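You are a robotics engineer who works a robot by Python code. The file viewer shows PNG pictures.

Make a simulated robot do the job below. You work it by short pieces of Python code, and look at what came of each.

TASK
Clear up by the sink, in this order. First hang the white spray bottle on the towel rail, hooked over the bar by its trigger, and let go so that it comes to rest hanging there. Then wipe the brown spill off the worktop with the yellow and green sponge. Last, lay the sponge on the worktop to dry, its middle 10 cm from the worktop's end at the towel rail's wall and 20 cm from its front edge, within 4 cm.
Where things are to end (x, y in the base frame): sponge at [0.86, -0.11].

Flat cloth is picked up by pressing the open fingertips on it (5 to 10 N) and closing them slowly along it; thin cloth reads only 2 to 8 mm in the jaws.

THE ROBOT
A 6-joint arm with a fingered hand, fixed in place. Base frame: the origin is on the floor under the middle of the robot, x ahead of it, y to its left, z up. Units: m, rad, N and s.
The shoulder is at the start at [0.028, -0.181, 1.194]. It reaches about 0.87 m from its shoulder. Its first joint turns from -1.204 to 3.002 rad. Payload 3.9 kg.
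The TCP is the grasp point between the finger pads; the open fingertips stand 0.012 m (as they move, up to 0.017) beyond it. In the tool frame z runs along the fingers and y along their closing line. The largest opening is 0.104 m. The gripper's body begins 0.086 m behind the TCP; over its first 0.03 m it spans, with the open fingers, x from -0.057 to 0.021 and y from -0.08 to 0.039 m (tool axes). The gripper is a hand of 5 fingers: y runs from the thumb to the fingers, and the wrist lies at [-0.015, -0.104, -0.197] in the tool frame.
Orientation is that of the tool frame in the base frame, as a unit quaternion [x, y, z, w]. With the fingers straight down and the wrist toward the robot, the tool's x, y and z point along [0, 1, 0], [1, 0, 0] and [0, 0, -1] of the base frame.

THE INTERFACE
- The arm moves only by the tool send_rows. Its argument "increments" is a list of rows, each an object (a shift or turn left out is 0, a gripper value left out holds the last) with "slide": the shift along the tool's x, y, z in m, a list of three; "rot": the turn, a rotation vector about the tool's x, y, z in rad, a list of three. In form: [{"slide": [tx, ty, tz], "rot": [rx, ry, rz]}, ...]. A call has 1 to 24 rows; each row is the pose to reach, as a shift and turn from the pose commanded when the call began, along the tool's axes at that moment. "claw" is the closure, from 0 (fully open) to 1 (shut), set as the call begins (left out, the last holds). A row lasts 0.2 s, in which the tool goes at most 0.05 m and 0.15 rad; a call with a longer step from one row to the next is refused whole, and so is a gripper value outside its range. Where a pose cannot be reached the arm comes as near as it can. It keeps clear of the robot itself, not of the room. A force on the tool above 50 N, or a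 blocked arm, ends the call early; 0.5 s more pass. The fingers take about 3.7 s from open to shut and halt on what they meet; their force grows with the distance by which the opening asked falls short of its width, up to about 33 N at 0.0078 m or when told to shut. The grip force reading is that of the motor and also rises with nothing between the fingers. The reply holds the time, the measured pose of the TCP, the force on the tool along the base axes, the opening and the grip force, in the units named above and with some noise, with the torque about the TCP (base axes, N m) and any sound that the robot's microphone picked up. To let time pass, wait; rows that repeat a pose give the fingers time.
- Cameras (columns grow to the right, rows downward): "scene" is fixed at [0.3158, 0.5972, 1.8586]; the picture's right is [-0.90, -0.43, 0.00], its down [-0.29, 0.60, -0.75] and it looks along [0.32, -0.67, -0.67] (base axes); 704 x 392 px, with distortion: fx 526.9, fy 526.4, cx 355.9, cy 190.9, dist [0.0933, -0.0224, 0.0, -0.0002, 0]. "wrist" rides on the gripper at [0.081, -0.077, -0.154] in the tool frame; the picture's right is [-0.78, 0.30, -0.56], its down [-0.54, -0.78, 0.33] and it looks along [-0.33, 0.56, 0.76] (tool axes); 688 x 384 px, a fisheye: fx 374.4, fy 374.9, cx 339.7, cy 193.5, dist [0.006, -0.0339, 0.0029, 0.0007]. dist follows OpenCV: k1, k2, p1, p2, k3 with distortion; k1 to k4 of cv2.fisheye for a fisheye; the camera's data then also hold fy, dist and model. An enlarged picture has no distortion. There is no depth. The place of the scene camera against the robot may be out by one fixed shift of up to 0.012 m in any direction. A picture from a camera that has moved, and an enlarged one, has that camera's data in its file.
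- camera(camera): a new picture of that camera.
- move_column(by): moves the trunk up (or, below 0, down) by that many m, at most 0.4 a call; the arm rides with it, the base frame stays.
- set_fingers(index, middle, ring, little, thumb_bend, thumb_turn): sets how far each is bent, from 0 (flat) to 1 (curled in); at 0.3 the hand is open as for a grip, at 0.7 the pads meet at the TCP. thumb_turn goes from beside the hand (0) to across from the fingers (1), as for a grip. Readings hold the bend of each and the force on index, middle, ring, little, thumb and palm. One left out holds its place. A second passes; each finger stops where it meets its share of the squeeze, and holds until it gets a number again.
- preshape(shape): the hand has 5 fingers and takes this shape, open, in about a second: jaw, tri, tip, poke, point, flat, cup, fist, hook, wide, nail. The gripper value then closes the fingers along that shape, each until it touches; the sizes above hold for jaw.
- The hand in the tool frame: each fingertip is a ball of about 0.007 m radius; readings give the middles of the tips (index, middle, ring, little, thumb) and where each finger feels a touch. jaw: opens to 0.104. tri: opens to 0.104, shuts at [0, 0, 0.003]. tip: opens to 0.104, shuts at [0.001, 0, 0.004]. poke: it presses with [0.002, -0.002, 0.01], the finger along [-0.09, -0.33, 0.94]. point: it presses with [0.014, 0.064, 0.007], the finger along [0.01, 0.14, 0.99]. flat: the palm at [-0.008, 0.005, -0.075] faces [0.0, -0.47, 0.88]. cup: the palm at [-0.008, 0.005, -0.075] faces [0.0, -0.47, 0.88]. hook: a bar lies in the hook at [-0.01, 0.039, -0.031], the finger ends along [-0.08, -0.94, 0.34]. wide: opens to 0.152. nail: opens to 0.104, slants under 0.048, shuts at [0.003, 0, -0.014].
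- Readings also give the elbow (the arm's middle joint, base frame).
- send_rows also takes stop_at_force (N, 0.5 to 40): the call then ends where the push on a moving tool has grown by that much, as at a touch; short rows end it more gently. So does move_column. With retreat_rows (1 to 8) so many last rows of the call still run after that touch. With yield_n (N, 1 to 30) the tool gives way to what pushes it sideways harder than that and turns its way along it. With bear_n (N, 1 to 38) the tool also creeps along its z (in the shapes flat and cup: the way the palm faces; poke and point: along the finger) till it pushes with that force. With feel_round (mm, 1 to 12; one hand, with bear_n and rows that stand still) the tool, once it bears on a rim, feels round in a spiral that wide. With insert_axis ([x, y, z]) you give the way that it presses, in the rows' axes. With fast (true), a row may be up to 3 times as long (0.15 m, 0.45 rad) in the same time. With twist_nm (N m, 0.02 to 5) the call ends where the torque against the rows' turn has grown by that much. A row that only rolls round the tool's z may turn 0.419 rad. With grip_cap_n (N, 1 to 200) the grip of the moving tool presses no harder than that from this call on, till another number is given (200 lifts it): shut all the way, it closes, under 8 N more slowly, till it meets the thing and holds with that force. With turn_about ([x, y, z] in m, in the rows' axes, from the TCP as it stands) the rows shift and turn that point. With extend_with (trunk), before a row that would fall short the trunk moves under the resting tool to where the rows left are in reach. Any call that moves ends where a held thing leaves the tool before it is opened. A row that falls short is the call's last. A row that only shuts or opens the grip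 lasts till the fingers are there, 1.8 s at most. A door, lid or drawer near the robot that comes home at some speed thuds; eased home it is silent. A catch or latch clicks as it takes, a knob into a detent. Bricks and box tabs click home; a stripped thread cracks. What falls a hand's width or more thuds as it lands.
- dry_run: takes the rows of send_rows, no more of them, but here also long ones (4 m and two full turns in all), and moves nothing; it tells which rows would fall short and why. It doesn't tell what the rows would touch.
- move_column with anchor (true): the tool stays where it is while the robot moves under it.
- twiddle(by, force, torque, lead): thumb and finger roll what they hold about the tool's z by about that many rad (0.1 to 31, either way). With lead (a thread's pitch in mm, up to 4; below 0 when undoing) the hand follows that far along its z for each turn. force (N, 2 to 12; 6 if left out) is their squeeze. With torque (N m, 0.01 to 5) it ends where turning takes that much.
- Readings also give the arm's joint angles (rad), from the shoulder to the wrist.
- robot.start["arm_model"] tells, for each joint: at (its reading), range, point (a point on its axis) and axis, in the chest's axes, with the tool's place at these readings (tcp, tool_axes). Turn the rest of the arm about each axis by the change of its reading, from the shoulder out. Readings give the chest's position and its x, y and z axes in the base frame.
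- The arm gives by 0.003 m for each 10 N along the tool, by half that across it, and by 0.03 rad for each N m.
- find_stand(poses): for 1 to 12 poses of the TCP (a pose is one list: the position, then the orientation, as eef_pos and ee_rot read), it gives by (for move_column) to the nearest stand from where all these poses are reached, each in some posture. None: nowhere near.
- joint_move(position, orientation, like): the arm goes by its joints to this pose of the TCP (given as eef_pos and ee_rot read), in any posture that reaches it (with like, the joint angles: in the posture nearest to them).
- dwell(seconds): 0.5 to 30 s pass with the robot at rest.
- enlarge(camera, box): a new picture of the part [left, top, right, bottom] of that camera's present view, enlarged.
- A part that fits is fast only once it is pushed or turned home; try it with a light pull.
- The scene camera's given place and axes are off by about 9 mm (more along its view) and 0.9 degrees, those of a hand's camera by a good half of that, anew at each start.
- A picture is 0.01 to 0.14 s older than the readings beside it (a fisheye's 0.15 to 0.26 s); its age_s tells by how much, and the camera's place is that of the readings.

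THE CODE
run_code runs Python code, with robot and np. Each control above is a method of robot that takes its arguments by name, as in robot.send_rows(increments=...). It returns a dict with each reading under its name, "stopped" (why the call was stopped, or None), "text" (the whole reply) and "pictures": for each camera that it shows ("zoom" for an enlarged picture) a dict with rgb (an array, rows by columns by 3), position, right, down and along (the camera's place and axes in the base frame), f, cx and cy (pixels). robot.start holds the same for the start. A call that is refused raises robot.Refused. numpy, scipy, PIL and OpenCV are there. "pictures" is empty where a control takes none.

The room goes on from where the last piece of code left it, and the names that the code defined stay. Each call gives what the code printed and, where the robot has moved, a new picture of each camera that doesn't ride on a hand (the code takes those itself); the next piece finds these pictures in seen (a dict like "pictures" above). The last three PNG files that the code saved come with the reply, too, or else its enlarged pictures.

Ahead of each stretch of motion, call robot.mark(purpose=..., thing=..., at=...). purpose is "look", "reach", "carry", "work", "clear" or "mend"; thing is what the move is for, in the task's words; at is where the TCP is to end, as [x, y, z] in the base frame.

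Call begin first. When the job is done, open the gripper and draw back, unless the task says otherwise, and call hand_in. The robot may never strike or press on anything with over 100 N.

Request:
begin()

```text
The code runs in /workdir/runs/start0.
time: 0.0
eef_pos: [0.3381, -0.2834, 1.1901]
ee_rot: [0.707, 0.707, 0.001, -0.001]
contact_force: [0.3, -0.2, -0.4]
moment: [0.03, 0.04, -0.04]
finger_gap: 0.1037
gripper_force: 0.1
shape: jaw
bend: [0.3, 0.3, 0.3, 0.3, 0.3, 0.97]
finger forces: [0.1, 0.0, 0.0, 0.0, 0.1, 0.0]
fingertips: [[0.0065, 0.058, 0.0032], [-0.0114, 0.0591, 0.0047], [-0.028, 0.0588, 0.0002], [-0.0422, 0.0569, -0.0194], [0.0006, -0.0583, 0.0017]]
joint angles: [0.506, 2.096, 0.0, 2.145, -1.23, 1.117, -2.592]
elbow: [-0.0172, -0.4674, 1.3591]
trunk travel left (down, up): [-0.3, 0.157]
chest position: [-0.0124, -0.0033, 1.1958]
chest axes: [[0.9978, 0.0006, -0.0659], [-0.0004, 1.0, 0.0035], [0.0659, -0.0035, 0.9978]]
at 0 s; pictures: scene
```

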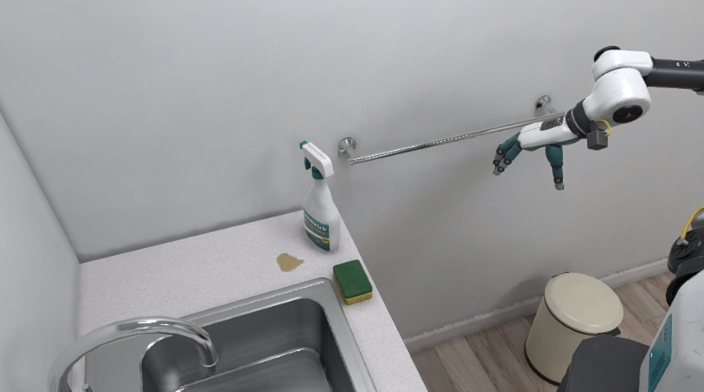

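```python
import json
from PIL import Image
s=robot.start
for k,v in s.items():
    if k!='pictures': print(k, v)
for k,p in s['pictures'].items():
    print(k,{a:b for a,b in p.items() if a!='rgb'})
r=robot.camera(camera='wrist')
w0=r['pictures']['wrist']; print({a:b for a,b in w0.items() if a!='rgb'})
Image.fromarray(w0['rgb']).save('w0.png')
r=robot.enlarge(camera='scene',box=[260,125,400,265])
z1=r['pictures']['zoom']; print({a:b for a,b in z1.items() if a!='rgb'}, z1['rgb'].shape)
Image.fromarray(z1['rgb']).save('z1.png')
r=robot.enlarge(camera='scene',box=[260,230,400,320])
z2=r['pictures']['zoom']; print({a:b for a,b in z2.items() if a!='rgb'}, z2['rgb'].shape)
Image.fromarray(z2['rgb']).save('z2.png')
```

```text
stopped None
text time: 0.0
eef_pos: [0.3381, -0.2834, 1.1901]
ee_rot: [0.707, 0.707, 0.001, -0.001]
contact_force: [0.3, -0.2, -0.4]
moment: [0.03, 0.04, -0.04]
finger_gap: 0.1037
gripper_force: 0.1
shape: jaw
bend: [0.3, 0.3, 0.3, 0.3, 0.3, 0.97]
finger forces: [0.1, 0.0, 0.0, 0.0, 0.1, 0.0]
fingertips: [[0.0065, 0.058, 0.0032], [-0.0114, 0.0591, 0.0047], [-0.028, 0.0588, 0.0002], [-0.0422, 0.0569, -0.0194], [0.0006, -0.0583, 0.0017]]
joint angles: [0.506, 2.096, 0.0, 2.145, -1.23, 1.117, -2.592]
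elbow: [-0.0172, -0.4674, 1.3591]
trunk travel left (down, up): [-0.3, 0.157]
chest position: [-0.0124, -0.0033, 1.1958]
chest axes: [[0.9978, 0.0006, -0.0659], [-0.0004, 1.0, 0.0035], [0.0659, -0.0035, 0.9978]]
time 0.0
eef_pos [0.3381, -0.2834, 1.1901]
ee_rot [0.707, 0.707, 0.001, -0.001]
contact_force [0.3, -0.2, -0.4]
moment [0.03, 0.04, -0.04]
finger_gap 0.1037
gripper_force 0.1
shape jaw
bend [0.3, 0.3, 0.3, 0.3, 0.3, 0.97]
finger forces [0.1, 0.0, 0.0, 0.0, 0.1, 0.0]
fingertips [[0.0065, 0.058, 0.0032], [-0.0114, 0.0591, 0.0047], [-0.028, 0.0588, 0.0002], [-0.0422, 0.0569, -0.0194], [0.0006, -0.0583, 0.0017]]
joint angles [0.506, 2.096, 0.0, 2.145, -1.23, 1.117, -2.592]
elbow [-0.0172, -0.4674, 1.3591]
trunk travel left (down, up) [-0.3, 0.157]
chest position [-0.0124, -0.0033, 1.1958]
chest axes [[0.9978, 0.0006, -0.0659], [-0.0004, 1.0, 0.0035], [0.0659, -0.0035, 0.9978]]
arm_model {'at': [0.50562, 2.09597, 0.0, 2.14571, -1.23116, 1.11753, -2.59164], 'range': [[-1.15192, 2.96706], [-0.40143, 2.56563], [0.0, 0.0], [0.03491, 2.51327], [-2.86234, 2.86234], [-2.00713, 2.00713], [-3.00197, 3.00197]], 'point': [[0.0399, -0.1074, 0.0014], [0.0399, -0.1771, 0.0017], [0.0157, -0.2629, 0.0455], [-0.0144, -0.4629, 0.1623], [0.0777, -0.4389, 0.1974], [0.2318, -0.2893, 0.2103], [0.2677, -0.2895, 0.1686]], 'axis': [[-0.0002, -1.0, 0.0035], [-0.8748, -0.0015, -0.4844], [0.0, 0.0, 0.0], [-0.419, 0.5041, 0.7552], [0.8664, 0.4709, 0.1664], [-0.3958, 0.8505, -0.3463], [0.6532, -0.0044, -0.7572]], 'slides': [False, False, False, False, False, False, False], 'tcp': [0.349, -0.2754, 0.0203], 'tool_axes': [[-0.0001, 1.0, -0.0058], [0.9978, 0.0004, 0.0659], [0.0659, -0.0058, -0.9978]]}
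scene {'position': array([0.3158, 0.5972, 1.8586]), 'right': array([-0.9037, -0.4282,  0.    ]), 'down': array([-0.2854,  0.6023, -0.7455]), 'along': array([ 0.3192, -0.6737, -0.6665]), 'f': 526.9, 'cx': 355.9, 'cy': 190.9, 'fy': 526.4, 'dist': array([ 0.0933, -0.0224,  0.    , -0.0002,  0.    ]), 'model': 'radial', 'age_s': 0.064}
wrist {'position': array([ 0.261 , -0.2023,  1.3449]), 'right': array([ 0.2961, -0.7775,  0.5548]), 'down': array([-0.7765, -0.5342, -0.3343]), 'along': array([ 0.5562, -0.3318, -0.7619]), 'f': 374.4, 'cx': 339.7, 'cy': 193.5, 'fy': 374.9, 'dist': array([ 0.006 , -0.0339,  0.0029,  0.0007]), 'model': 'fisheye', 'age_s': 0.24}
{'position': array([ 0.261 , -0.2023,  1.3449]), 'right': array([ 0.2961, -0.7775,  0.5548]), 'down': array([-0.7765, -0.5342, -0.3343]), 'along': array([ 0.5562, -0.3318, -0.7619]), 'f': 374.4, 'cx': 339.7, 'cy': 193.5, 'fy': 374.9, 'dist': array([ 0.006 , -0.0339,  0.0029,  0.0007]), 'model': 'fisheye', 'age_s': 0.24}
{'position': array([0.3158, 0.5972, 1.8586]), 'right': array([-0.9037, -0.4282,  0.    ]), 'down': array([-0.2854,  0.6023, -0.7455]), 'along': array([ 0.3192, -0.6737, -0.6665]), 'f': 1469.9, 'cx': 423.8, 'cy': 183.7, 'age_s': 0.064} (390, 704, 3)
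{'position': array([0.3158, 0.5972, 1.8586]), 'right': array([-0.9037, -0.4282,  0.    ]), 'down': array([-0.2854,  0.6023, -0.7455]), 'along': array([ 0.3192, -0.6737, -0.6665]), 'f': 2298.2, 'cx': 464.2, 'cy': -170.2, 'age_s': 0.064} (390, 704, 3)
at 0 s; pictures: w0.png, z1.png, z2.png
```

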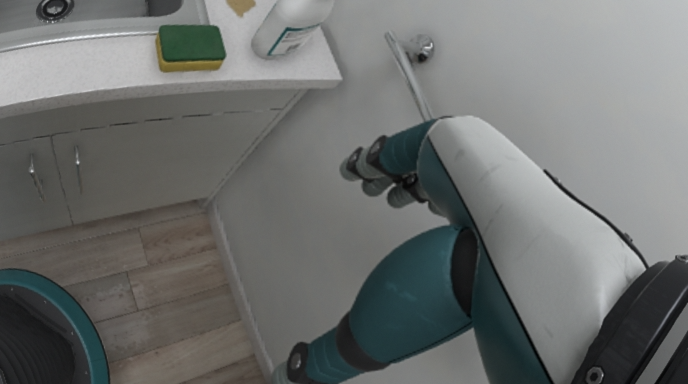

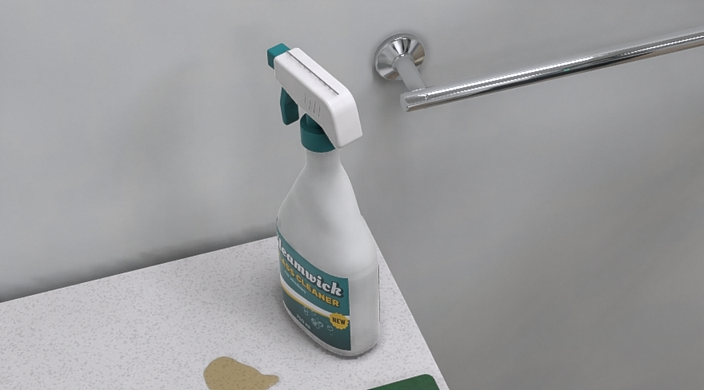

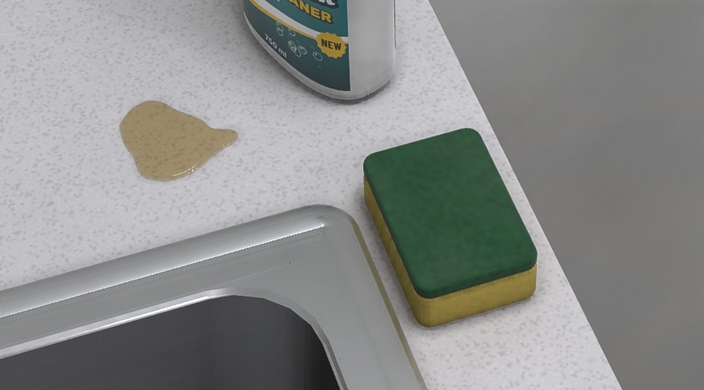

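```python
import cv2
from scipy.spatial.transform import Rotation as Rot
def ray(p,u,v):
    f=p['f']; fy=p.get('fy',f)
    if 'dist' in p and p.get('model') is not None:
        K=np.array([[f,0,p['cx']],[0,fy,p['cy']],[0,0,1.]])
        pt=np.array([[[u,v]]],dtype=np.float64)
        if p['model']=='fisheye':
            q=cv2.fisheye.undistortPoints(pt,K,np.array(p['dist'],dtype=np.float64))[0,0]
        else:
            q=cv2.undistortPoints(pt,K,np.array(p['dist'],dtype=np.float64))[0,0]
    else:
        q=np.array([(u-p['cx'])/f,(v-p['cy'])/fy])
    d=q[0]*np.array(p['right'])+q[1]*np.array(p['down'])+np.array(p['along'])
    return np.array(p['position'],float), d/np.linalg.norm(d)
def proj(p,X):
    X=np.atleast_2d(np.array(X,float))
    D=X-np.array(p['position'])
    C=np.stack([D@np.array(p['right']),D@np.array(p['down']),D@np.array(p['along'])],1)
    f=p['f']; fy=p.get('fy',f)
    K=np.array([[f,0,p['cx']],[0,fy,p['cy']],[0,0,1.]])
    if 'dist' in p and p.get('model') is not None:
        if p['model']=='fisheye':
            o,_=cv2.fisheye.projectPoints(C.reshape(-1,1,3),np.zeros(3),np.zeros(3),K,np.array(p['dist'],dtype=np.float64))
        else:
            o,_=cv2.projectPoints(C.reshape(-1,1,3),np.zeros(3),np.zeros(3),K,np.array(p['dist'],dtype=np.float64))
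        return o.reshape(-1,2)
    return np.stack([f*C[:,0]/C[:,2]+p['cx'],fy*C[:,1]/C[:,2]+p['cy']],1)
def onz(p,u,v,z):
    o,d=ray(p,u,v); return o+d*(z-o[2])/d[2]
def tri(*obs):
    A=np.zeros((3,3));b=np.zeros(3);R=[]
    for p,u,v in obs:
        o,d=ray(p,u,v);M=np.eye(3)-np.outer(d,d);A+=M;b+=M@o;R.append((o,M))
    X=np.linalg.solve(A,b)
    return X,[float(np.linalg.norm(M@(X-o))) for o,M in R]
def zoom(cam,box,name):
    r=robot.enlarge(camera=cam,box=box); z=r['pictures']['zoom']
    Image.fromarray(z['rgb']).save(name); return z
np.set_printoptions(precision=4,suppress=True)
sc0=s['pictures']['scene']
wz1=zoom('wrist',[140,0,360,120],'wz1.png')
wz2=zoom('wrist',[330,10,500,130],'wz2.png')
z3=zoom('scene',[280,130,380,190],'z3.png')
for z in (wz1,wz2,z3): print({a:b for a,b in z.items() if a!='rgb'})
```

```text
{'position': array([ 0.261 , -0.2023,  1.3449]), 'right': array([ 0.2961, -0.7775,  0.5548]), 'down': array([-0.7765, -0.5342, -0.3343]), 'along': array([ 0.5562, -0.3318, -0.7619]), 'f': 948.2, 'cx': 631.1, 'cy': 743.5, 'age_s': 0.24}
{'position': array([ 0.261 , -0.2023,  1.3449]), 'right': array([ 0.2961, -0.7775,  0.5548]), 'down': array([-0.7765, -0.5342, -0.3343]), 'along': array([ 0.5562, -0.3318, -0.7619]), 'f': 1295.2, 'cx': 36.3, 'cy': 827.0, 'age_s': 0.24}
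{'position': array([0.3158, 0.5972, 1.8586]), 'right': array([-0.9037, -0.4282,  0.    ]), 'down': array([-0.2854,  0.6023, -0.7455]), 'along': array([ 0.3192, -0.6737, -0.6665]), 'f': 3428.5, 'cx': 520.0, 'cy': 396.1, 'age_s': 0.064}
at 0 s; pictures: wz1.png, wz2.png, z3.png
```

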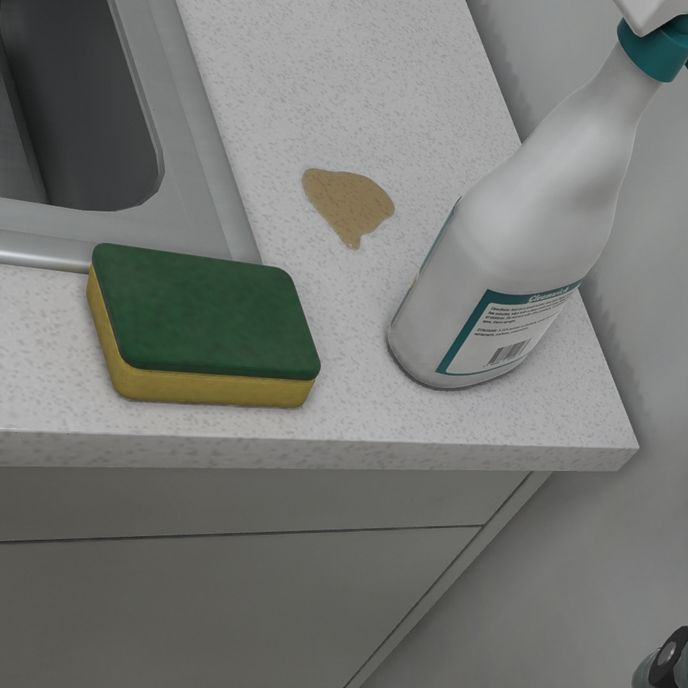

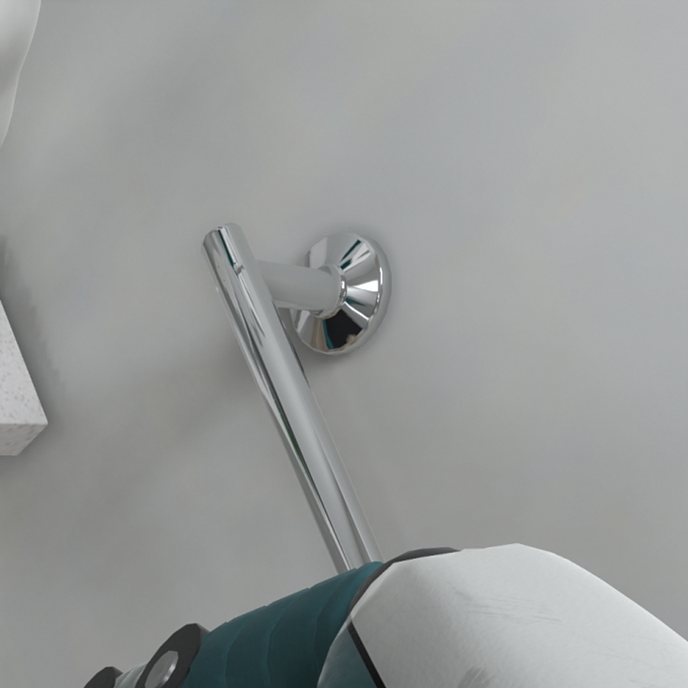

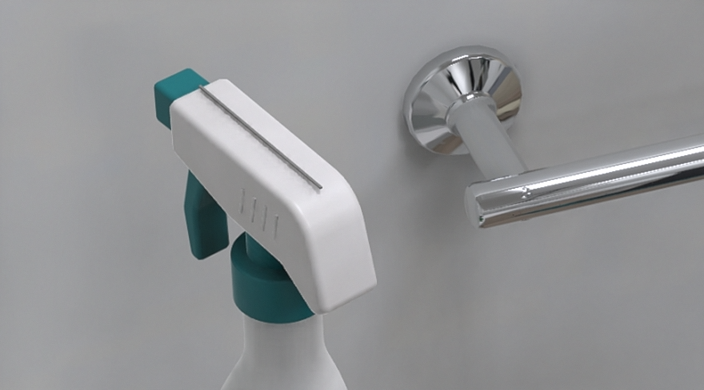

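```python
for n,a,b in [('sp1',(474,127),(321,377)),('sp2',(363,157),(286,266)),('sp3',(540,263),(124,368)),('sp4',(418,299),(92,242)),('spill tip',(238,135),(355,248))]:
    print(n,tri((z2,*a),(wz1,*b)))
print('rail end',tri((z3,473,205),(wz2,221,234)))
print('flange',tri((z3,463,100),(wz2,342,293)))
print('neck bottom of collar',tri((z3,278,305),(wz1,652,55)))
z4=zoom('scene',[500,80,600,140],'z4.png')
wz3=zoom('wrist',[250,0,400,30],'wz3.png')
z5=zoom('scene',[60,190,420,392],'z5.png')
for z in (z4,wz3): print({a:b for a,b in z.items() if a!='rgb'})
```

```text
sp1 (array([ 0.6567, -0.1356,  0.922 ]), [0.0009834409985310108, 0.0009834409985310264])
sp2 (array([ 0.6988, -0.0873,  0.9296]), [0.0002910813535216713, 0.00029108135352167407])
sp3 (array([ 0.5868, -0.0677,  0.9214]), [0.0028021551297582204, 0.002802155129758292])
sp4 (array([ 0.6331, -0.0198,  0.9262]), [0.0006319978954918698, 0.0006319978954917483])
spill tip (array([ 0.7829, -0.0977,  0.8965]), [0.0018645946201331443, 0.001864594620132917])
rail end (array([ 0.7626, -0.3042,  1.0616]), [0.004896560886159133, 0.004896560886159267])
flange (array([ 0.7968, -0.3663,  1.0596]), [0.006575701281209618, 0.006575701281209377])
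neck bottom of collar (array([ 0.7766, -0.1803,  1.1059]), [0.007556178290171408, 0.007556178290171674])
{'position': array([0.3158, 0.5972, 1.8586]), 'right': array([-0.9037, -0.4282,  0.    ]), 'down': array([-0.2854,  0.6023, -0.7455]), 'along': array([ 0.3192, -0.6737, -0.6665]), 'f': 3437.8, 'cx': -895.1, 'cy': 716.7, 'age_s': 0.064}
{'position': array([ 0.261 , -0.2023,  1.3449]), 'right': array([ 0.2961, -0.7775,  0.5548]), 'down': array([-0.7765, -0.5342, -0.3343]), 'along': array([ 0.5562, -0.3318, -0.7619]), 'f': 1532.3, 'cx': 413.4, 'cy': 1146.5, 'age_s': 0.24}
at 0 s; pictures: z4.png, wz3.png, z5.png
```

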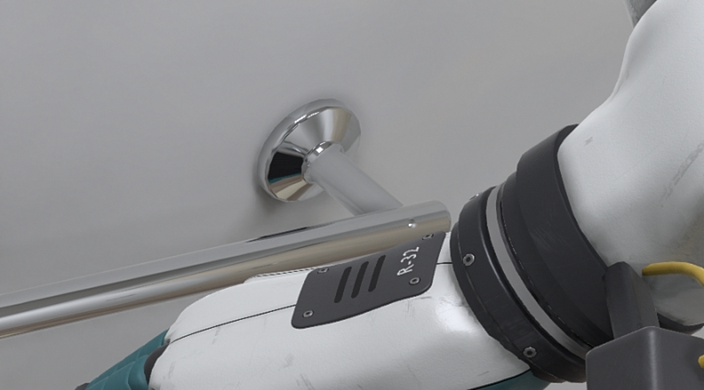

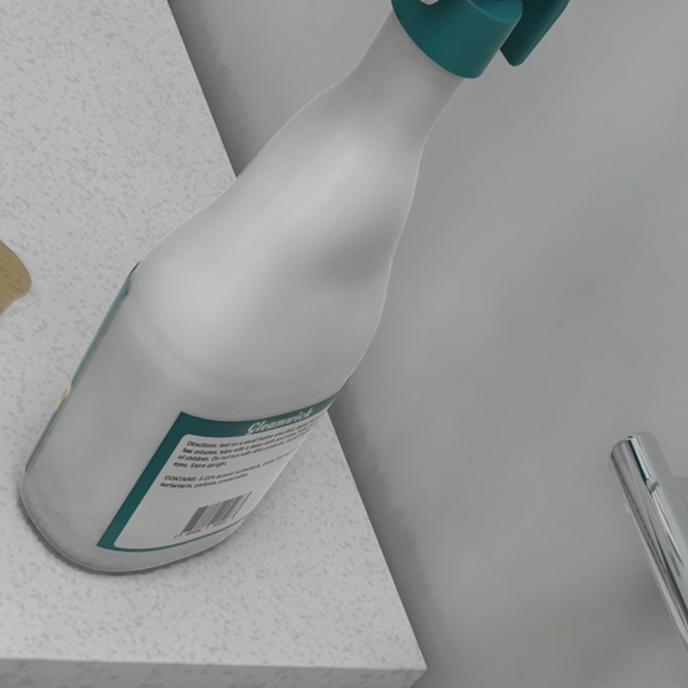

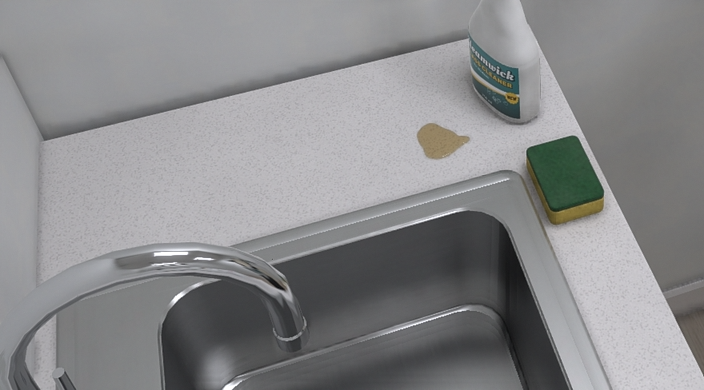

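```python
zt=0.897
print('wrist front edge',[onz(wz1,*q,zt) for q in [(0,430),(300,438),(638,447)]])
print('wrist wall edge',[onz(wz1,*q,zt) for q in [(467,0),(520,140),(638,447)]])
print('scene front edge',[onz(z5,*q,zt) for q in [(535,40),(600,180),(700,372)]])
print('scene wall edge',[onz(z5,*q,zt) for q in [(45,140),(250,92),(467,39)]])
print('spill scene',[onz(z2,*q,zt) for q in [(150,100),(120,130),(150,180),(238,135),(170,140)]])
print('spill wrist',[onz(wz1,*q,zt) for q in [(305,170),(395,208),(355,248),(350,200)]])
for zz in (1.05,1.06,1.07):
    print(zz,onz(z3,473,205,zz),onz(z3,700,158,zz),onz(z4,0,318,zz),onz(z4,445,218,zz),'| w',onz(wz2,221,234,zz),onz(wz2,358,565,zz))
```

```text
wrist front edge [array([ 0.5313, -0.0433,  0.897 ]), array([ 0.6323, -0.1432,  0.897 ]), array([ 0.8103, -0.3191,  0.897 ])]
wrist wall edge [array([ 1.0983, -0.0357,  0.897 ]), array([ 1.0018, -0.1299,  0.897 ]), array([ 0.8103, -0.3191,  0.897 ])]
scene front edge [array([ 0.7875, -0.2841,  0.897 ]), array([ 0.6118, -0.1058,  0.897 ]), array([0.4229, 0.0713, 0.897 ])]
scene wall edge [array([1.2469, 0.1275, 0.897 ]), array([ 1.0725, -0.0435,  0.897 ]), array([ 0.871 , -0.2467,  0.897 ])]
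spill scene [array([ 0.8376, -0.0969,  0.897 ]), array([ 0.8411, -0.0711,  0.897 ]), array([ 0.808, -0.048,  0.897]), array([ 0.7809, -0.0957,  0.897 ]), array([ 0.8126, -0.0767,  0.897 ])]
spill wrist [array([ 0.8124, -0.0479,  0.897 ]), array([ 0.841 , -0.0993,  0.897 ]), array([ 0.7849, -0.0984,  0.897 ]), array([ 0.8179, -0.0774,  0.897 ])]
1.05 [ 0.7654 -0.3103  1.05  ] [ 0.6993 -0.3736  1.05  ] [ 0.4789 -0.5948  1.05  ] [ 0.3279 -0.7467  1.05  ] | w [ 0.7921 -0.3126  1.05  ] [ 0.678  -0.4232  1.05  ]
1.06 [ 0.7599 -0.2991  1.06  ] [ 0.6946 -0.3616  1.06  ] [ 0.4769 -0.58    1.06  ] [ 0.3277 -0.7301  1.06  ] | w [ 0.7741 -0.3088  1.06  ] [ 0.6638 -0.4157  1.06  ]
1.07 [ 0.7543 -0.2879  1.07  ] [ 0.6898 -0.3496  1.07  ] [ 0.4749 -0.5653  1.07  ] [ 0.3276 -0.7135  1.07  ] | w [ 0.756  -0.3051  1.07  ] [ 0.6497 -0.4082  1.07  ]
at 0 s; pictures: none, as the robot has not moved
```

```python
print('trigger tip',tri((z3,212,255),(wz3,515,62)))
for zz in (1.16,1.17,1.18):
    a,b=onz(z3,202,87,zz),onz(z3,321,188,zz); d=a-b
    print(zz,a,b,np.degrees(np.arctan2(d[1],d[0])),np.linalg.norm(d))
print('base scene',[onz(z2,*q,zt)[:2] for q in [(243,18),(262,52),(300,82),(330,97),(355,100),(380,90),(394,68)]])
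print('base wrist',[onz(wz3,*q,zt)[:2] for q in [(22,490),(35,530),(70,560),(115,572),(160,567),(210,548),(240,525)]])
am=s['arm_model']
def fk(q,chest_p,chest_ax):
    T=np.eye(4);pts=[]
    for i in range(7):
        ax=np.array(am['axis'][i]);p=np.array(am['point'][i])
        pts.append((T@np.r_[p,1])[:3])
        if np.linalg.norm(ax)<0.5: continue
        R=Rot.from_rotvec(ax/np.linalg.norm(ax)*(q[i]-am['at'][i])).as_matrix()
        M=np.eye(4);M[:3,:3]=R;M[:3,3]=p-R@p;T=T@M
    tcp=(T@np.r_[am['tcp'],1])[:3];Rt=T[:3,:3]@np.array(am['tool_axes']).T
    C=np.array(chest_ax).T;c=np.array(chest_p)
    return c+C@tcp,C@Rt,[c+C@p for p in pts]
print(fk(s['joint angles'],s['chest position'],s['chest axes']))
def Rdown(yaw):
    y=np.array([np.cos(yaw),np.sin(yaw),0]);z=np.array([0,0,-1.]);return np.stack([np.cross(y,z),y,z],1)
def pose(p,R): return [float(v) for v in p]+[float(v) for v in Rot.from_matrix(R).as_quat()]
for nm,p,yw in [('head',(0.78,-0.2,1.155),35),('above',(0.78,-0.2,1.22),35),('rail',(0.56,-0.5,1.09),45),('sponge',(0.644,-0.078,0.915),45),('spill',(0.86,-0.078,0.915),45),('spill0',(0.86,-0.11,0.915),0)]:
    r=robot.find_stand(poses=[pose(p,Rdown(np.radians(yw)))]); print(nm,r['text'])
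```

```text
trigger tip (array([ 0.8143, -0.2012,  1.0984]), [0.006890989361328203, 0.0068909893613283025])
1.16 [ 0.8156 -0.2051  1.16  ] [ 0.7532 -0.1735  1.16  ] -26.862163455336933 0.06994159188529331
1.17 [ 0.8084 -0.1937  1.17  ] [ 0.7469 -0.1625  1.17  ] -26.862163455336994 0.06894042395106363
1.18 [ 0.8013 -0.1822  1.18  ] [ 0.7407 -0.1515  1.18  ] -26.86216345533701 0.0679392560168338
base scene [array([ 0.8218, -0.1736]), array([ 0.799 , -0.1551]), array([ 0.7687, -0.1443]), array([ 0.7483, -0.1416]), array([ 0.7348, -0.1456]), array([ 0.7256, -0.1581]), array([ 0.7259, -0.1762])]
base wrist [array([ 0.74  , -0.1459]), array([ 0.7271, -0.1583]), array([ 0.7259, -0.1746]), array([ 0.736 , -0.1903]), array([ 0.7543, -0.203 ]), array([ 0.7821, -0.215 ]), array([ 0.8055, -0.2199])]
(array([ 0.3374, -0.2784,  1.1925]), array([[-0.0009,  0.9999,  0.0006],
       [ 1.    ,  0.0008, -0.001 ],
       [-0.001 ,  0.0006, -1.    ]]), [array([ 0.0275, -0.1107,  1.1942]), array([ 0.0276, -0.1804,  1.1942]), array([ 0.0064, -0.2663,  1.2392]), array([-0.016 , -0.4668,  1.3571]), array([ 0.0782, -0.4429,  1.3862]), array([ 0.2329, -0.2933,  1.3896]), array([ 0.266 , -0.2933,  1.3457])])
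head by: None
above by: None
rail by: None
sponge by: -0.2
spill by: None
spill0 by: None
at 0 s; pictures: scene
```

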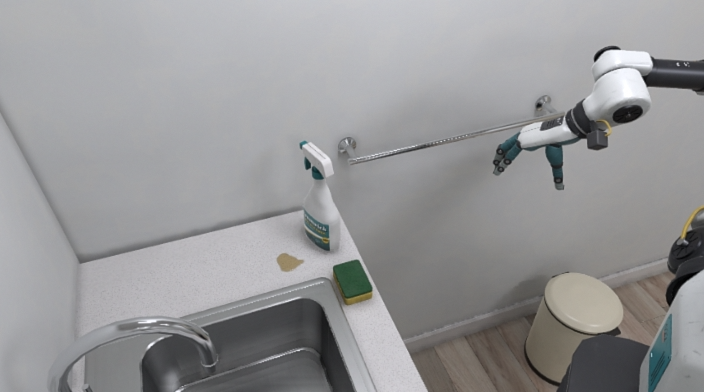

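```python
import time
def Rtilt(yaw,tilt,roll=0):
    R=Rdown(np.radians(yaw))
    return R@Rot.from_rotvec([-np.radians(tilt),0,0]).as_matrix()@Rot.from_rotvec([0,np.radians(roll),0]).as_matrix()
print(Rtilt(0,30))
wv=np.array([-0.015,-0.104,-0.197])
t0=time.time()
R=Rtilt(0,30)
for wz in (0.8,0.9,1.0,1.1,1.2,1.3,1.4):
    out=[]
    for wx in (0.6,0.64,0.66,0.68,0.70,0.72,0.74,0.76,0.78,0.8):
        p=np.array([wx,-0.18,wz])-R@wv
        r=robot.find_stand(poses=[pose(p,R)]); out.append(r.get('by'))
        if r.get('by') is None: break
    print(wz,out,time.time()-t0)
print(r.keys())
```

```text
[[ 0.     0.866  0.5  ]
 [ 1.     0.     0.   ]
 [ 0.     0.5   -0.866]]
0.8 [-0.3, -0.3, -0.3, -0.3, -0.3, -0.3, -0.3, None] 1.1178767681121826
0.9 [-0.2, -0.3, -0.3, -0.3, -0.3, -0.3, -0.3, None] 2.2337968349456787
1.0 [-0.2, -0.3, -0.3, -0.3, -0.3, -0.3, None] 3.2249131202697754
1.1 [-0.2, -0.2, -0.2, -0.2, -0.3, None] 4.0330657958984375
1.2 [-0.1, -0.1, -0.1, None] 4.561505556106567
1.3 [0.0, None] 4.818307399749756
1.4 [0.1, None] 5.088067531585693
dict_keys(['stopped', 'text', 'by', 'pictures'])
at 0 s; pictures: scene
```

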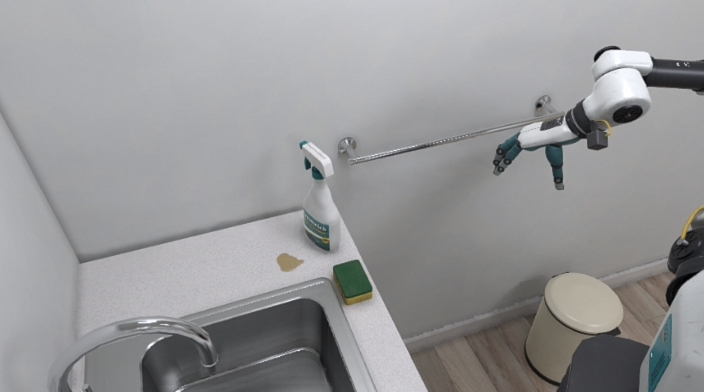

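```python
from scipy.optimize import least_squares
rng_=np.array(am['range']); idx=[0,1,3,4,5,6]
def ik(p,R,q0,cp,ca):
    def f(x):
        q=np.zeros(7);q[idx]=x
        pp,RR,_=fk(q,cp,ca)
        return np.r_[pp-p,0.3*Rot.from_matrix(RR@R.T).as_rotvec()]
    x0=np.clip(np.array(q0)[idx],rng_[idx,0]+1e-3,rng_[idx,1]-1e-3)
    r=least_squares(f,x0,bounds=(rng_[idx,0],rng_[idx,1]),max_nfev=60)
    q=np.zeros(7);q[idx]=r.x
    return q,np.linalg.norm(r.fun)
def Rside(yaw,pitch=0,roll=0):
    a=np.radians(yaw);b=np.radians(pitch)
    z=np.array([np.cos(a)*np.cos(b),np.sin(a)*np.cos(b),-np.sin(b)]);y=np.array([np.sin(a),-np.cos(a),0])
    return np.stack([np.cross(y,z),y,z],1)@Rot.from_rotvec([0,0,np.radians(roll)]).as_matrix()
def allik(p,R,cp,ca,n=25):
    rs=np.random.RandomState(0);sol=[]
    for i in range(n):
        q0=rs.uniform(rng_[:,0],rng_[:,1]+1e-9)
        q,e=ik(np.array(p),R,q0,cp,ca)
        if e<1e-3 and not any(np.abs(q-t).max()<0.05 for t in sol): sol.append(q)
    return sol
cpL=np.array([0.10,-0.003,0.896]);caL=s['chest axes']
for nm,p,R in [('grasp',(0.78,-0.183,1.0),Rside(-27,20)),('lift',(0.76,-0.19,1.06),Rside(-35,20)),('rail',(0.63,-0.44,0.93),Rside(-45,10)),('rail2',(0.56,-0.51,0.93),Rside(-45,10)),('sponge',(0.644,-0.078,0.915),Rtilt(45,0)),('place',(0.86,-0.11,0.915),Rtilt(0,0)),('place',(0.86,-0.11,0.915),Rtilt(10,10))]:
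    print(nm,robot.find_stand(poses=[pose(p,R)])['by'])
    for q in allik(p,R,cpL,caL):
        pts=fk(q,cpL,caL)[2]; print('   ',q.round(2),'elbow',pts[3].round(3),'wrist',pts[5].round(3))
```

```text
grasp -0.3
    [ 1.33 -0.36  0.    1.38  1.72  1.68 -1.31] elbow [ 0.444 -0.064  0.828] wrist [ 0.658 -0.003  1.053]
    [ 1.37 -0.39  0.    0.92 -1.4  -1.65  2.25] elbow [ 0.443 -0.055  0.843] wrist [ 0.658 -0.003  1.053]
lift -0.2
    [ 1.52 -0.35  0.    1.19  1.63  1.81 -1.28] elbow [ 0.452 -0.067  0.889] wrist [0.664 0.005 1.113]
    [ 1.58 -0.37  0.    0.7  -1.41 -1.79  2.31] elbow [ 0.45  -0.062  0.907] wrist [0.664 0.005 1.113]
rail -0.2
    [ 0.86  0.27  0.    2.06  1.98  1.79 -1.35] elbow [ 0.388 -0.268  0.691] wrist [ 0.565 -0.227  0.95 ]
    [ 0.89  0.11  0.    1.65 -1.28 -1.61  2.13] elbow [ 0.401 -0.215  0.692] wrist [ 0.565 -0.227  0.949]
rail2 -0.1
    [ 0.75  0.41  0.    1.9  -0.99 -1.74  2.07] elbow [ 0.354 -0.313  0.678] wrist [ 0.495 -0.297  0.949]
    [-0.28  2.35  0.    2.24  0.9  -1.84 -2.41] elbow [ 0.246 -0.415  1.104] wrist [ 0.495 -0.297  0.949]
sponge -0.2
place None
place None
    [ 1.63 -0.16  0.    0.69  0.01 -1.43 -0.01] elbow [ 0.467 -0.128  0.923] wrist [ 0.728 -0.148  1.091]
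at 0 s; pictures: scene
```

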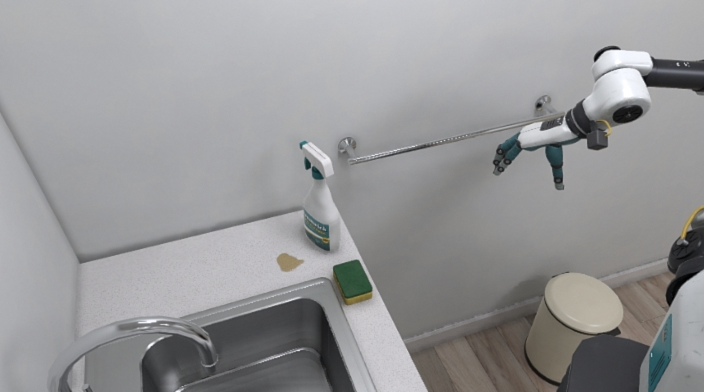

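```python
cp0=np.array(s['chest position']);ca0=np.array(s['chest axes'])
sh0=np.array([0.0276,-0.1804,1.1942])
# fully stretched arm poses: slide them along the arm's direction to find each level's limit
def level(p,R):
    b=robot.find_stand(poses=[pose(p,R)])['by']; return b
data=[]
for q1 in (1.0,1.3,1.6,1.9,2.2):
    q=np.array([q1,0.0,0,0.45,0.0,-0.9,0.0])
    p,R,pts=fk(q,cp0,ca0); d=pts[5]-pts[1]; L=np.linalg.norm(d); d/=L
    for lv in (0,-0.1,-0.2,-0.3):
        base=p+np.array([-0.4*lv,0,lv])
        out=[]
        for t in np.arange(-0.04,0.061,0.01):
            out.append(level(base+t*d,R))
        print(q1,d.round(2),round(L,3),lv,out)
```

```text
1.0 [ 0.91 -0.1  -0.41] 0.634 0 [-0.2, -0.2, -0.2, -0.2, -0.2, -0.2, -0.2, -0.2, -0.2, -0.3, -0.3]
1.0 [ 0.91 -0.1  -0.41] 0.634 -0.1 [-0.3, -0.3, -0.3, -0.3, -0.3, -0.3, -0.3, -0.3, -0.3, -0.3, -0.3]
1.0 [ 0.91 -0.1  -0.41] 0.634 -0.2 [-0.3, -0.3, -0.3, -0.3, -0.3, -0.3, -0.3, -0.3, -0.3, -0.3, -0.3]
1.0 [ 0.91 -0.1  -0.41] 0.634 -0.3 [-0.3, -0.3, -0.3, -0.3, None, None, None, None, None, None, None]
1.3 [ 0.99 -0.1  -0.12] 0.634 0 [-0.2, -0.2, -0.2, -0.2, -0.2, -0.2, -0.2, -0.2, None, None, None]
1.3 [ 0.99 -0.1  -0.12] 0.634 -0.1 [-0.3, -0.3, -0.3, -0.3, -0.3, -0.3, -0.3, -0.3, None, None, None]
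1.3 [ 0.99 -0.1  -0.12] 0.634 -0.2 [-0.3, -0.3, -0.3, -0.3, -0.3, -0.3, None, None, None, None, None]
1.3 [ 0.99 -0.1  -0.12] 0.634 -0.3 [-0.3, -0.3, None, None, None, None, None, None, None, None, None]
1.6 [ 0.98 -0.1   0.18] 0.634 0 [0.0, 0.0, 0.0, None, None, None, None, None, None, None, None]
1.6 [ 0.98 -0.1   0.18] 0.634 -0.1 [-0.1, -0.2, None, None, None, None, None, None, None, None, None]
1.6 [ 0.98 -0.1   0.18] 0.634 -0.2 [-0.2, None, None, None, None, None, None, None, None, None, None]
1.6 [ 0.98 -0.1   0.18] 0.634 -0.3 [-0.3, None, None, None, None, None, None, None, None, None, None]
1.9 [ 0.88 -0.1   0.46] 0.634 0 [0.1, 0.1, 0.1, 0.1, 0.1, None, None, None, None, None, None]
1.9 [ 0.88 -0.1   0.46] 0.634 -0.1 [0.1, 0.1, 0.1, 0.1, None, None, None, None, None, None, None]
1.9 [ 0.88 -0.1   0.46] 0.634 -0.2 [0.0, None, None, None, None, None, None, None, None, None, None]
1.9 [ 0.88 -0.1   0.46] 0.634 -0.3 [-0.2, None, None, None, None, None, None, None, None, None, None]
2.2 [ 0.71 -0.1   0.7 ] 0.634 0 [0.1, 0.1, 0.1, 0.1, 0.1, 0.1, 0.1, 0.1, None, None, None]
2.2 [ 0.71 -0.1   0.7 ] 0.634 -0.1 [0.1, 0.1, 0.1, 0.1, 0.1, 0.1, 0.1, 0.1, 0.1, 0.1, None]
2.2 [ 0.71 -0.1   0.7 ] 0.634 -0.2 [0.1, 0.1, 0.1, 0.1, 0.1, 0.1, 0.1, 0.1, 0.1, 0.1, None]
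2.2 [ 0.71 -0.1   0.7 ] 0.634 -0.3 [0.0, 0.0, 0.0, 0.0, 0.0, 0.0, 0.0, 0.1, None, None, None]
at 0 s; pictures: scene
```

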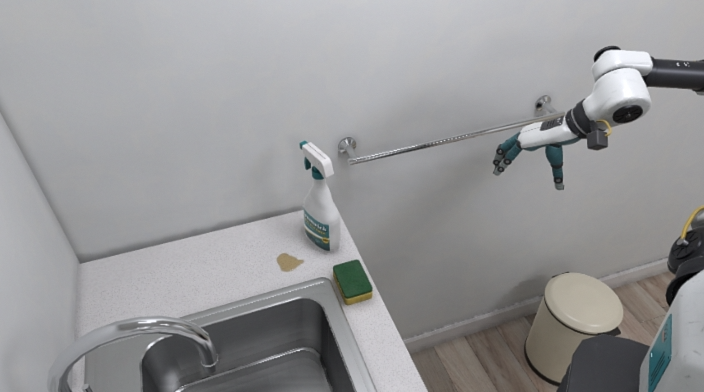

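```python
from scipy.spatial.transform import Slerp
def Rflip(yaw,pitch): return Rside(yaw,pitch,180)
def path_ik(wps,q0,cp,ca,n=6,verbose=True):
    q=np.array(q0)
    for (p0,R0),(p1,R1) in zip(wps[:-1],wps[1:]):
        sl=Slerp([0,1],Rot.from_matrix([R0,R1]))
        for t in np.linspace(0,1,n+1)[1:]:
            p=np.array(p0)*(1-t)+np.array(p1)*t
            q,e=ik(p,sl(t).as_matrix(),q,cp,ca)
            pts=fk(q,cp,ca)[2]
            if verbose: print(p.round(3),q[idx].round(2),'err %.4f'%e,'elb',pts[3].round(2),'wr',pts[5].round(2))
        if verbose: print()
    return q
R0=Rot.from_quat(s['ee_rot']).as_matrix();p0=np.array(s['eef_pos'])
Rg=Rflip(-27,15);pg=np.array([0.778,-0.182,0.985])
wps=[(p0,R0),((0.50,-0.25,1.17),Rflip(-65,70)),(pg-0.12*Rg[:,2]+[0,0,0.01],Rg),(pg,Rg),((0.76,-0.19,1.04),Rg),((0.59,-0.40,0.98),Rflip(-45,15)),((0.63,-0.44,0.9),Rflip(-45,5)),((0.54,-0.35,0.92),Rflip(-45,10))]
path_ik(wps,s['joint angles'],cp0,ca0,n=4)
```

```text
[ 0.379 -0.275  1.185] [ 0.31  2.28  2.08 -1.14  0.86 -2.77] err 0.0000 elb [ 0.01 -0.43  1.41] wr [ 0.27 -0.28  1.38]
[ 0.419 -0.267  1.18 ] [ 0.14  2.45  2.01 -1.02  0.66 -2.95] err 0.0000 elb [ 0.04 -0.39  1.45] wr [ 0.31 -0.27  1.37]
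[ 0.46  -0.258  1.175] [ 0.02  2.57  1.99 -1.02  0.49 -3.  ] err 0.0178 elb [ 0.07 -0.36  1.47] wr [ 0.33 -0.26  1.36]
[ 0.5  -0.25  1.17] [-0.05  2.57  1.97 -1.15  0.36 -3.  ] err 0.0454 elb [ 0.09 -0.36  1.47] wr [ 0.34 -0.26  1.33]

[ 0.544 -0.22   1.134] [-0.16  2.57  1.94 -1.41  0.12 -3.  ] err 0.0664 elb [ 0.12 -0.36  1.46] wr [ 0.36 -0.28  1.29]
[ 0.587 -0.19   1.098] [-0.28  2.57  1.86 -1.65 -0.09 -3.  ] err 0.1119 elb [ 0.15 -0.36  1.44] wr [ 0.38 -0.3   1.25]
[ 0.631 -0.16   1.062] [-0.39  2.57  1.74 -1.85 -0.28 -3.  ] err 0.1699 elb [ 0.18 -0.36  1.43] wr [ 0.41 -0.33  1.23]
[ 0.675 -0.129  1.026] [-0.48  2.57  1.61 -2.01 -0.46 -3.  ] err 0.2372 elb [ 0.2  -0.36  1.42] wr [ 0.43 -0.36  1.22]

[ 0.701 -0.143  1.016] [-0.57  2.57  1.51 -1.98 -0.53 -3.  ] err 0.2398 elb [ 0.22 -0.36  1.4 ] wr [ 0.45 -0.38  1.2 ]
[ 0.726 -0.156  1.006] [-0.66  2.57  1.39 -1.95 -0.59 -3.  ] err 0.2426 elb [ 0.24 -0.36  1.38] wr [ 0.47 -0.39  1.19]
[ 0.752 -0.169  0.995] [-0.76  2.57  1.27 -1.92 -0.66 -3.  ] err 0.2458 elb [ 0.25 -0.36  1.36] wr [ 0.48 -0.41  1.17]
[ 0.778 -0.182  0.985] [-0.86  2.57  1.15 -1.87 -0.73 -3.  ] err 0.2494 elb [ 0.27 -0.36  1.34] wr [ 0.5  -0.43  1.15]

[ 0.774 -0.184  0.999] [-0.82  2.57  1.18 -1.89 -0.71 -3.  ] err 0.2430 elb [ 0.26 -0.36  1.35] wr [ 0.5  -0.43  1.16]
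[ 0.769 -0.186  1.012] [-0.78  2.57  1.21 -1.91 -0.69 -3.  ] err 0.2366 elb [ 0.26 -0.36  1.36] wr [ 0.49 -0.42  1.17]
[ 0.765 -0.188  1.026] [-0.74  2.57  1.24 -1.92 -0.66 -3.  ] err 0.2303 elb [ 0.25 -0.36  1.36] wr [ 0.49 -0.42  1.18]
[ 0.76 -0.19  1.04] [-0.71  2.57  1.27 -1.94 -0.64 -3.  ] err 0.2240 elb [ 0.24 -0.36  1.37] wr [ 0.48 -0.41  1.19]

[ 0.718 -0.243  1.025] [-0.69  2.57  1.31 -1.97 -0.51 -3.  ] err 0.1853 elb [ 0.24 -0.36  1.38] wr [ 0.48 -0.41  1.19]
[ 0.675 -0.295  1.01 ] [-0.67  2.57  1.36 -1.99 -0.36 -3.  ] err 0.1566 elb [ 0.24 -0.36  1.38] wr [ 0.47 -0.4   1.19]
[ 0.633 -0.348  0.995] [-0.66  2.57  1.4  -2.01 -0.2  -3.  ] err 0.1415 elb [ 0.23 -0.36  1.38] wr [ 0.47 -0.4   1.18]
[ 0.59 -0.4   0.98] [-0.11  1.68  2.02 -2.86  0.47 -3.  ] err 0.0922 elb [ 0.06 -0.51  1.23] wr [ 0.32 -0.4   1.11]

[ 0.6  -0.41  0.96] [-0.13  1.69  1.98 -2.86  0.43 -3.  ] err 0.1108 elb [ 0.06 -0.51  1.23] wr [ 0.33 -0.41  1.1 ]
[ 0.61 -0.42  0.94] [-0.16  1.69  1.94 -2.86  0.39 -3.  ] err 0.1308 elb [ 0.07 -0.51  1.23] wr [ 0.33 -0.42  1.09]
[ 0.62 -0.43  0.92] [-0.18  1.69  1.9  -2.86  0.35 -3.  ] err 0.1516 elb [ 0.07 -0.51  1.23] wr [ 0.33 -0.43  1.09]
[ 0.63 -0.44  0.9 ] [-0.2   1.69  1.87 -2.86  0.31 -3.  ] err 0.1731 elb [ 0.07 -0.51  1.23] wr [ 0.33 -0.44  1.08]

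[ 0.608 -0.418  0.905] [-0.19  1.69  1.94 -2.86  0.38 -3.  ] err 0.1589 elb [ 0.07 -0.51  1.22] wr [ 0.33 -0.42  1.08]
[ 0.585 -0.395  0.91 ] [-0.18  1.68  2.01 -2.86  0.45 -3.  ] err 0.1464 elb [ 0.07 -0.51  1.22] wr [ 0.32 -0.4   1.08]
[ 0.562 -0.372  0.915] [-0.17  1.67  2.09 -2.86  0.53 -3.  ] err 0.1354 elb [ 0.06 -0.51  1.22] wr [ 0.31 -0.38  1.09]
[ 0.54 -0.35  0.92] [-0.15  1.66  2.17 -2.86  0.62 -3.  ] err 0.1260 elb [ 0.06 -0.51  1.22] wr [ 0.3  -0.35  1.09]
at 0 s; pictures: none, as the robot has not moved
```

```python
AX=np.array([np.array(a)/max(np.linalg.norm(a),1e-9) for a in am['axis']]);PT=np.array(am['point']);AT=np.array(am['at']);TCP0=np.array(am['tcp']);TA0=np.array(am['tool_axes']).T
U,_,Vt=np.linalg.svd(TA0);TA0=U@Vt
def rod(a,t):
    K=np.array([[0,-a[2],a[1]],[a[2],0,-a[0]],[-a[1],a[0],0]]);return np.eye(3)+np.sin(t)*K+(1-np.cos(t))*K@K
def fkj(q,cp,ca):
    R=np.array(ca).T;t=np.array(cp,float);P=[];A=[]
    for i in range(7):
        P.append(R@PT[i]+t);A.append(R@AX[i])
        if i==2: continue
        M=rod(AX[i],q[i]-AT[i]);t=t+R@(PT[i]-M@PT[i]);R=R@M
    return R@TCP0+t,R@TA0,np.array(P),np.array(A)
def fk(q,cp,ca): return fkj(q,cp,ca)[:3]
def ik(p,R,q0,cp,ca,it=60):
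    q=np.array(q0,float)
    for k in range(it):
        pp,RR,P,A=fkj(q,cp,ca)
        e=np.r_[p-pp,0.3*Rot.from_matrix(R@RR.T).as_rotvec()]
        n=np.linalg.norm(e)
        if n<1e-5: break
        J=np.r_[np.cross(A[idx],pp-P[idx]).T,0.3*A[idx].T]
        dq=np.linalg.solve(J.T@J+(1e-5+0.01*n*n)*np.eye(6),J.T@e)
        m=np.abs(dq).max()
        if m>0.5: dq*=0.5/m
        q[idx]=np.clip(q[idx]+dq,rng_[idx,0],rng_[idx,1])
    return q,n
def stand(by):
    dx=np.interp(-by,[-0.15,0,0.1,0.2,0.3],[-0.0,0,0.025,0.06,0.10])
    return cp0+np.array([dx,0,by]),ca0
def show(nm,p,R,bys=(0,-0.1,-0.2,-0.3)):
    print(nm,robot.find_stand(poses=[pose(p,R)])['by'])
    for by in bys:
        cp,ca=stand(by)
        for q in allik(p,R,cp,ca,40):
            pts=fk(q,cp,ca)[2]; print('   ',by,q[idx].round(2),'elbow',pts[3].round(2),'wrist',pts[5].round(2))
show('start',p0,R0,(0,))
show('flipgrasp',pg,Rg)
show('fliprail',(0.63,-0.44,0.9),Rflip(-45,5))
show('shake',(0.78,-0.183,1.0),Rside(-27,15))
show('shakerail',(0.63,-0.44,0.92),Rside(-45,5))
print(Rtilt(45,0,40),Rtilt(45,0,-40))
```

```text
start 0.0
    0 [ 0.52  2.05  2.14 -1.26  1.15 -2.59] elbow [-0.01 -0.47  1.34] wrist [ 0.23 -0.3   1.39]
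flipgrasp -0.1
    0 [ 0.8   0.13  1.1  -2.54  0.54  1.24] elbow [ 0.27 -0.22  0.97] wrist [ 0.56 -0.19  1.05]
    0 [ 0.79 -0.11  1.27  0.16 -0.65 -1.65] elbow [ 0.27 -0.14  0.97] wrist [ 0.56 -0.19  1.05]
    -0.1 [ 0.86  0.17  1.38 -2.7   0.84  1.48] elbow [ 0.31 -0.24  0.89] wrist [ 0.56 -0.19  1.05]
    -0.1 [ 0.86 -0.13  1.5   0.09 -0.94 -1.58] elbow [ 0.31 -0.14  0.88] wrist [ 0.56 -0.19  1.05]
    -0.2 [ 0.99  0.19  1.55 -2.74  1.13  1.6 ] elbow [ 0.36 -0.24  0.82] wrist [ 0.56 -0.19  1.05]
    -0.2 [ 0.98 -0.15  1.65  0.05 -1.22 -1.53] elbow [ 0.37 -0.13  0.82] wrist [ 0.56 -0.19  1.05]
    -0.3 [ 1.18  0.21  1.63 -2.75  1.39  1.67] elbow [ 0.43 -0.25  0.78] wrist [ 0.56 -0.19  1.05]
    -0.3 [ 1.18 -0.16  1.72  0.03 -1.48 -1.49] elbow [ 0.43 -0.13  0.78] wrist [ 0.56 -0.19  1.05]
fliprail 0.0
    0 [ 0.27  0.37  1.46 -0.16 -0.2  -1.  ] elbow [ 0.12 -0.3   0.9 ] wrist [ 0.42 -0.38  0.93]
    0 [ 0.27  0.67  1.4  -2.72  0.15  1.85] elbow [ 0.11 -0.39  0.95] wrist [ 0.42 -0.38  0.93]
    -0.1 [-0.95  2.26  1.67 -0.67 -1.02  1.46] elbow [ 0.25 -0.44  1.18] wrist [ 0.42 -0.38  0.93]
    -0.1 [ 0.24  0.51  1.8  -0.01 -0.51 -1.01] elbow [ 0.13 -0.34  0.81] wrist [ 0.42 -0.38  0.93]
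    -0.2 [ 0.25  1.27  1.96 -2.8   0.63  2.58] elbow [ 0.14 -0.5   0.9 ] wrist [ 0.42 -0.38  0.93]
    -0.2 [ 0.24  0.75  2.06  0.09 -0.76 -0.85] elbow [ 0.16 -0.41  0.76] wrist [ 0.42 -0.38  0.93]
    -0.2 [-0.49  1.9   1.91 -0.61 -0.75  0.97] elbow [ 0.17 -0.49  1.07] wrist [ 0.42 -0.38  0.93]
shake -0.3
    -0.1 [ 1.2  -0.29  0.86  1.73  1.46 -0.64] elbow [ 0.35 -0.09  0.99] wrist [ 0.65 -0.    1.04]
    -0.1 [ 1.3  -0.31  0.28 -1.47 -1.42  2.99] elbow [ 0.36 -0.08  1.02] wrist [ 0.65 -0.    1.04]
    -0.2 [ 1.2  -0.33  1.2   1.72  1.53 -0.97] elbow [ 0.38 -0.07  0.89] wrist [ 0.65 -0.    1.04]
    -0.2 [ 1.25 -0.35  0.71 -1.46 -1.5   2.61] elbow [ 0.39 -0.07  0.91] wrist [ 0.65 -0.    1.04]
    -0.3 [ 1.31 -0.36  1.35  1.7   1.6  -1.21] elbow [ 0.43 -0.06  0.82] wrist [ 0.65 -0.    1.04]
    -0.3 [ 1.35 -0.38  0.88 -1.45 -1.58  2.35] elbow [ 0.43 -0.06  0.84] wrist [ 0.65 -0.    1.04]
shakerail -0.2
    0 [ 0.71  0.11  1.13  1.77  1.41 -0.28] elbow [ 0.25 -0.22  0.95] wrist [ 0.56 -0.23  0.92]
    0 [ 0.76  0.07  0.64 -1.49 -1.36 -2.97] elbow [ 0.26 -0.2   0.96] wrist [ 0.56 -0.23  0.92]
    -0.1 [ 0.65  0.15  1.54  1.85  1.49 -0.62] elbow [ 0.26 -0.23  0.84] wrist [ 0.56 -0.23  0.92]
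    -0.1 [ 0.69  0.08  1.1  -1.41 -1.41  2.92] elbow [ 0.27 -0.21  0.84] wrist [ 0.56 -0.23  0.92]
    -0.2 [ 0.69  0.2   1.83  1.91  1.59 -0.93] elbow [ 0.3  -0.25  0.75] wrist [ 0.56 -0.23  0.92]
    -0.2 [ 0.72  0.09  1.41 -1.35 -1.47  2.58] elbow [ 0.31 -0.21  0.75] wrist [ 0.56 -0.23  0.92]
    -0.3 [ 0.84  0.11  1.61 -1.32 -1.53  2.27] elbow [ 0.38 -0.22  0.68] wrist [ 0.56 -0.23  0.92]
    -0.3 [ 0.81  0.25  2.02  1.95  1.69 -1.22] elbow [ 0.37 -0.26  0.68] wrist [ 0.56 -0.23  0.92]
[[-0.5417  0.7071 -0.4545]
 [ 0.5417  0.7071  0.4545]
 [ 0.6428  0.     -0.766 ]] [[-0.5417  0.7071  0.4545]
 [ 0.5417  0.7071 -0.4545]
 [-0.6428  0.     -0.766 ]]
at 0 s; pictures: scene
```

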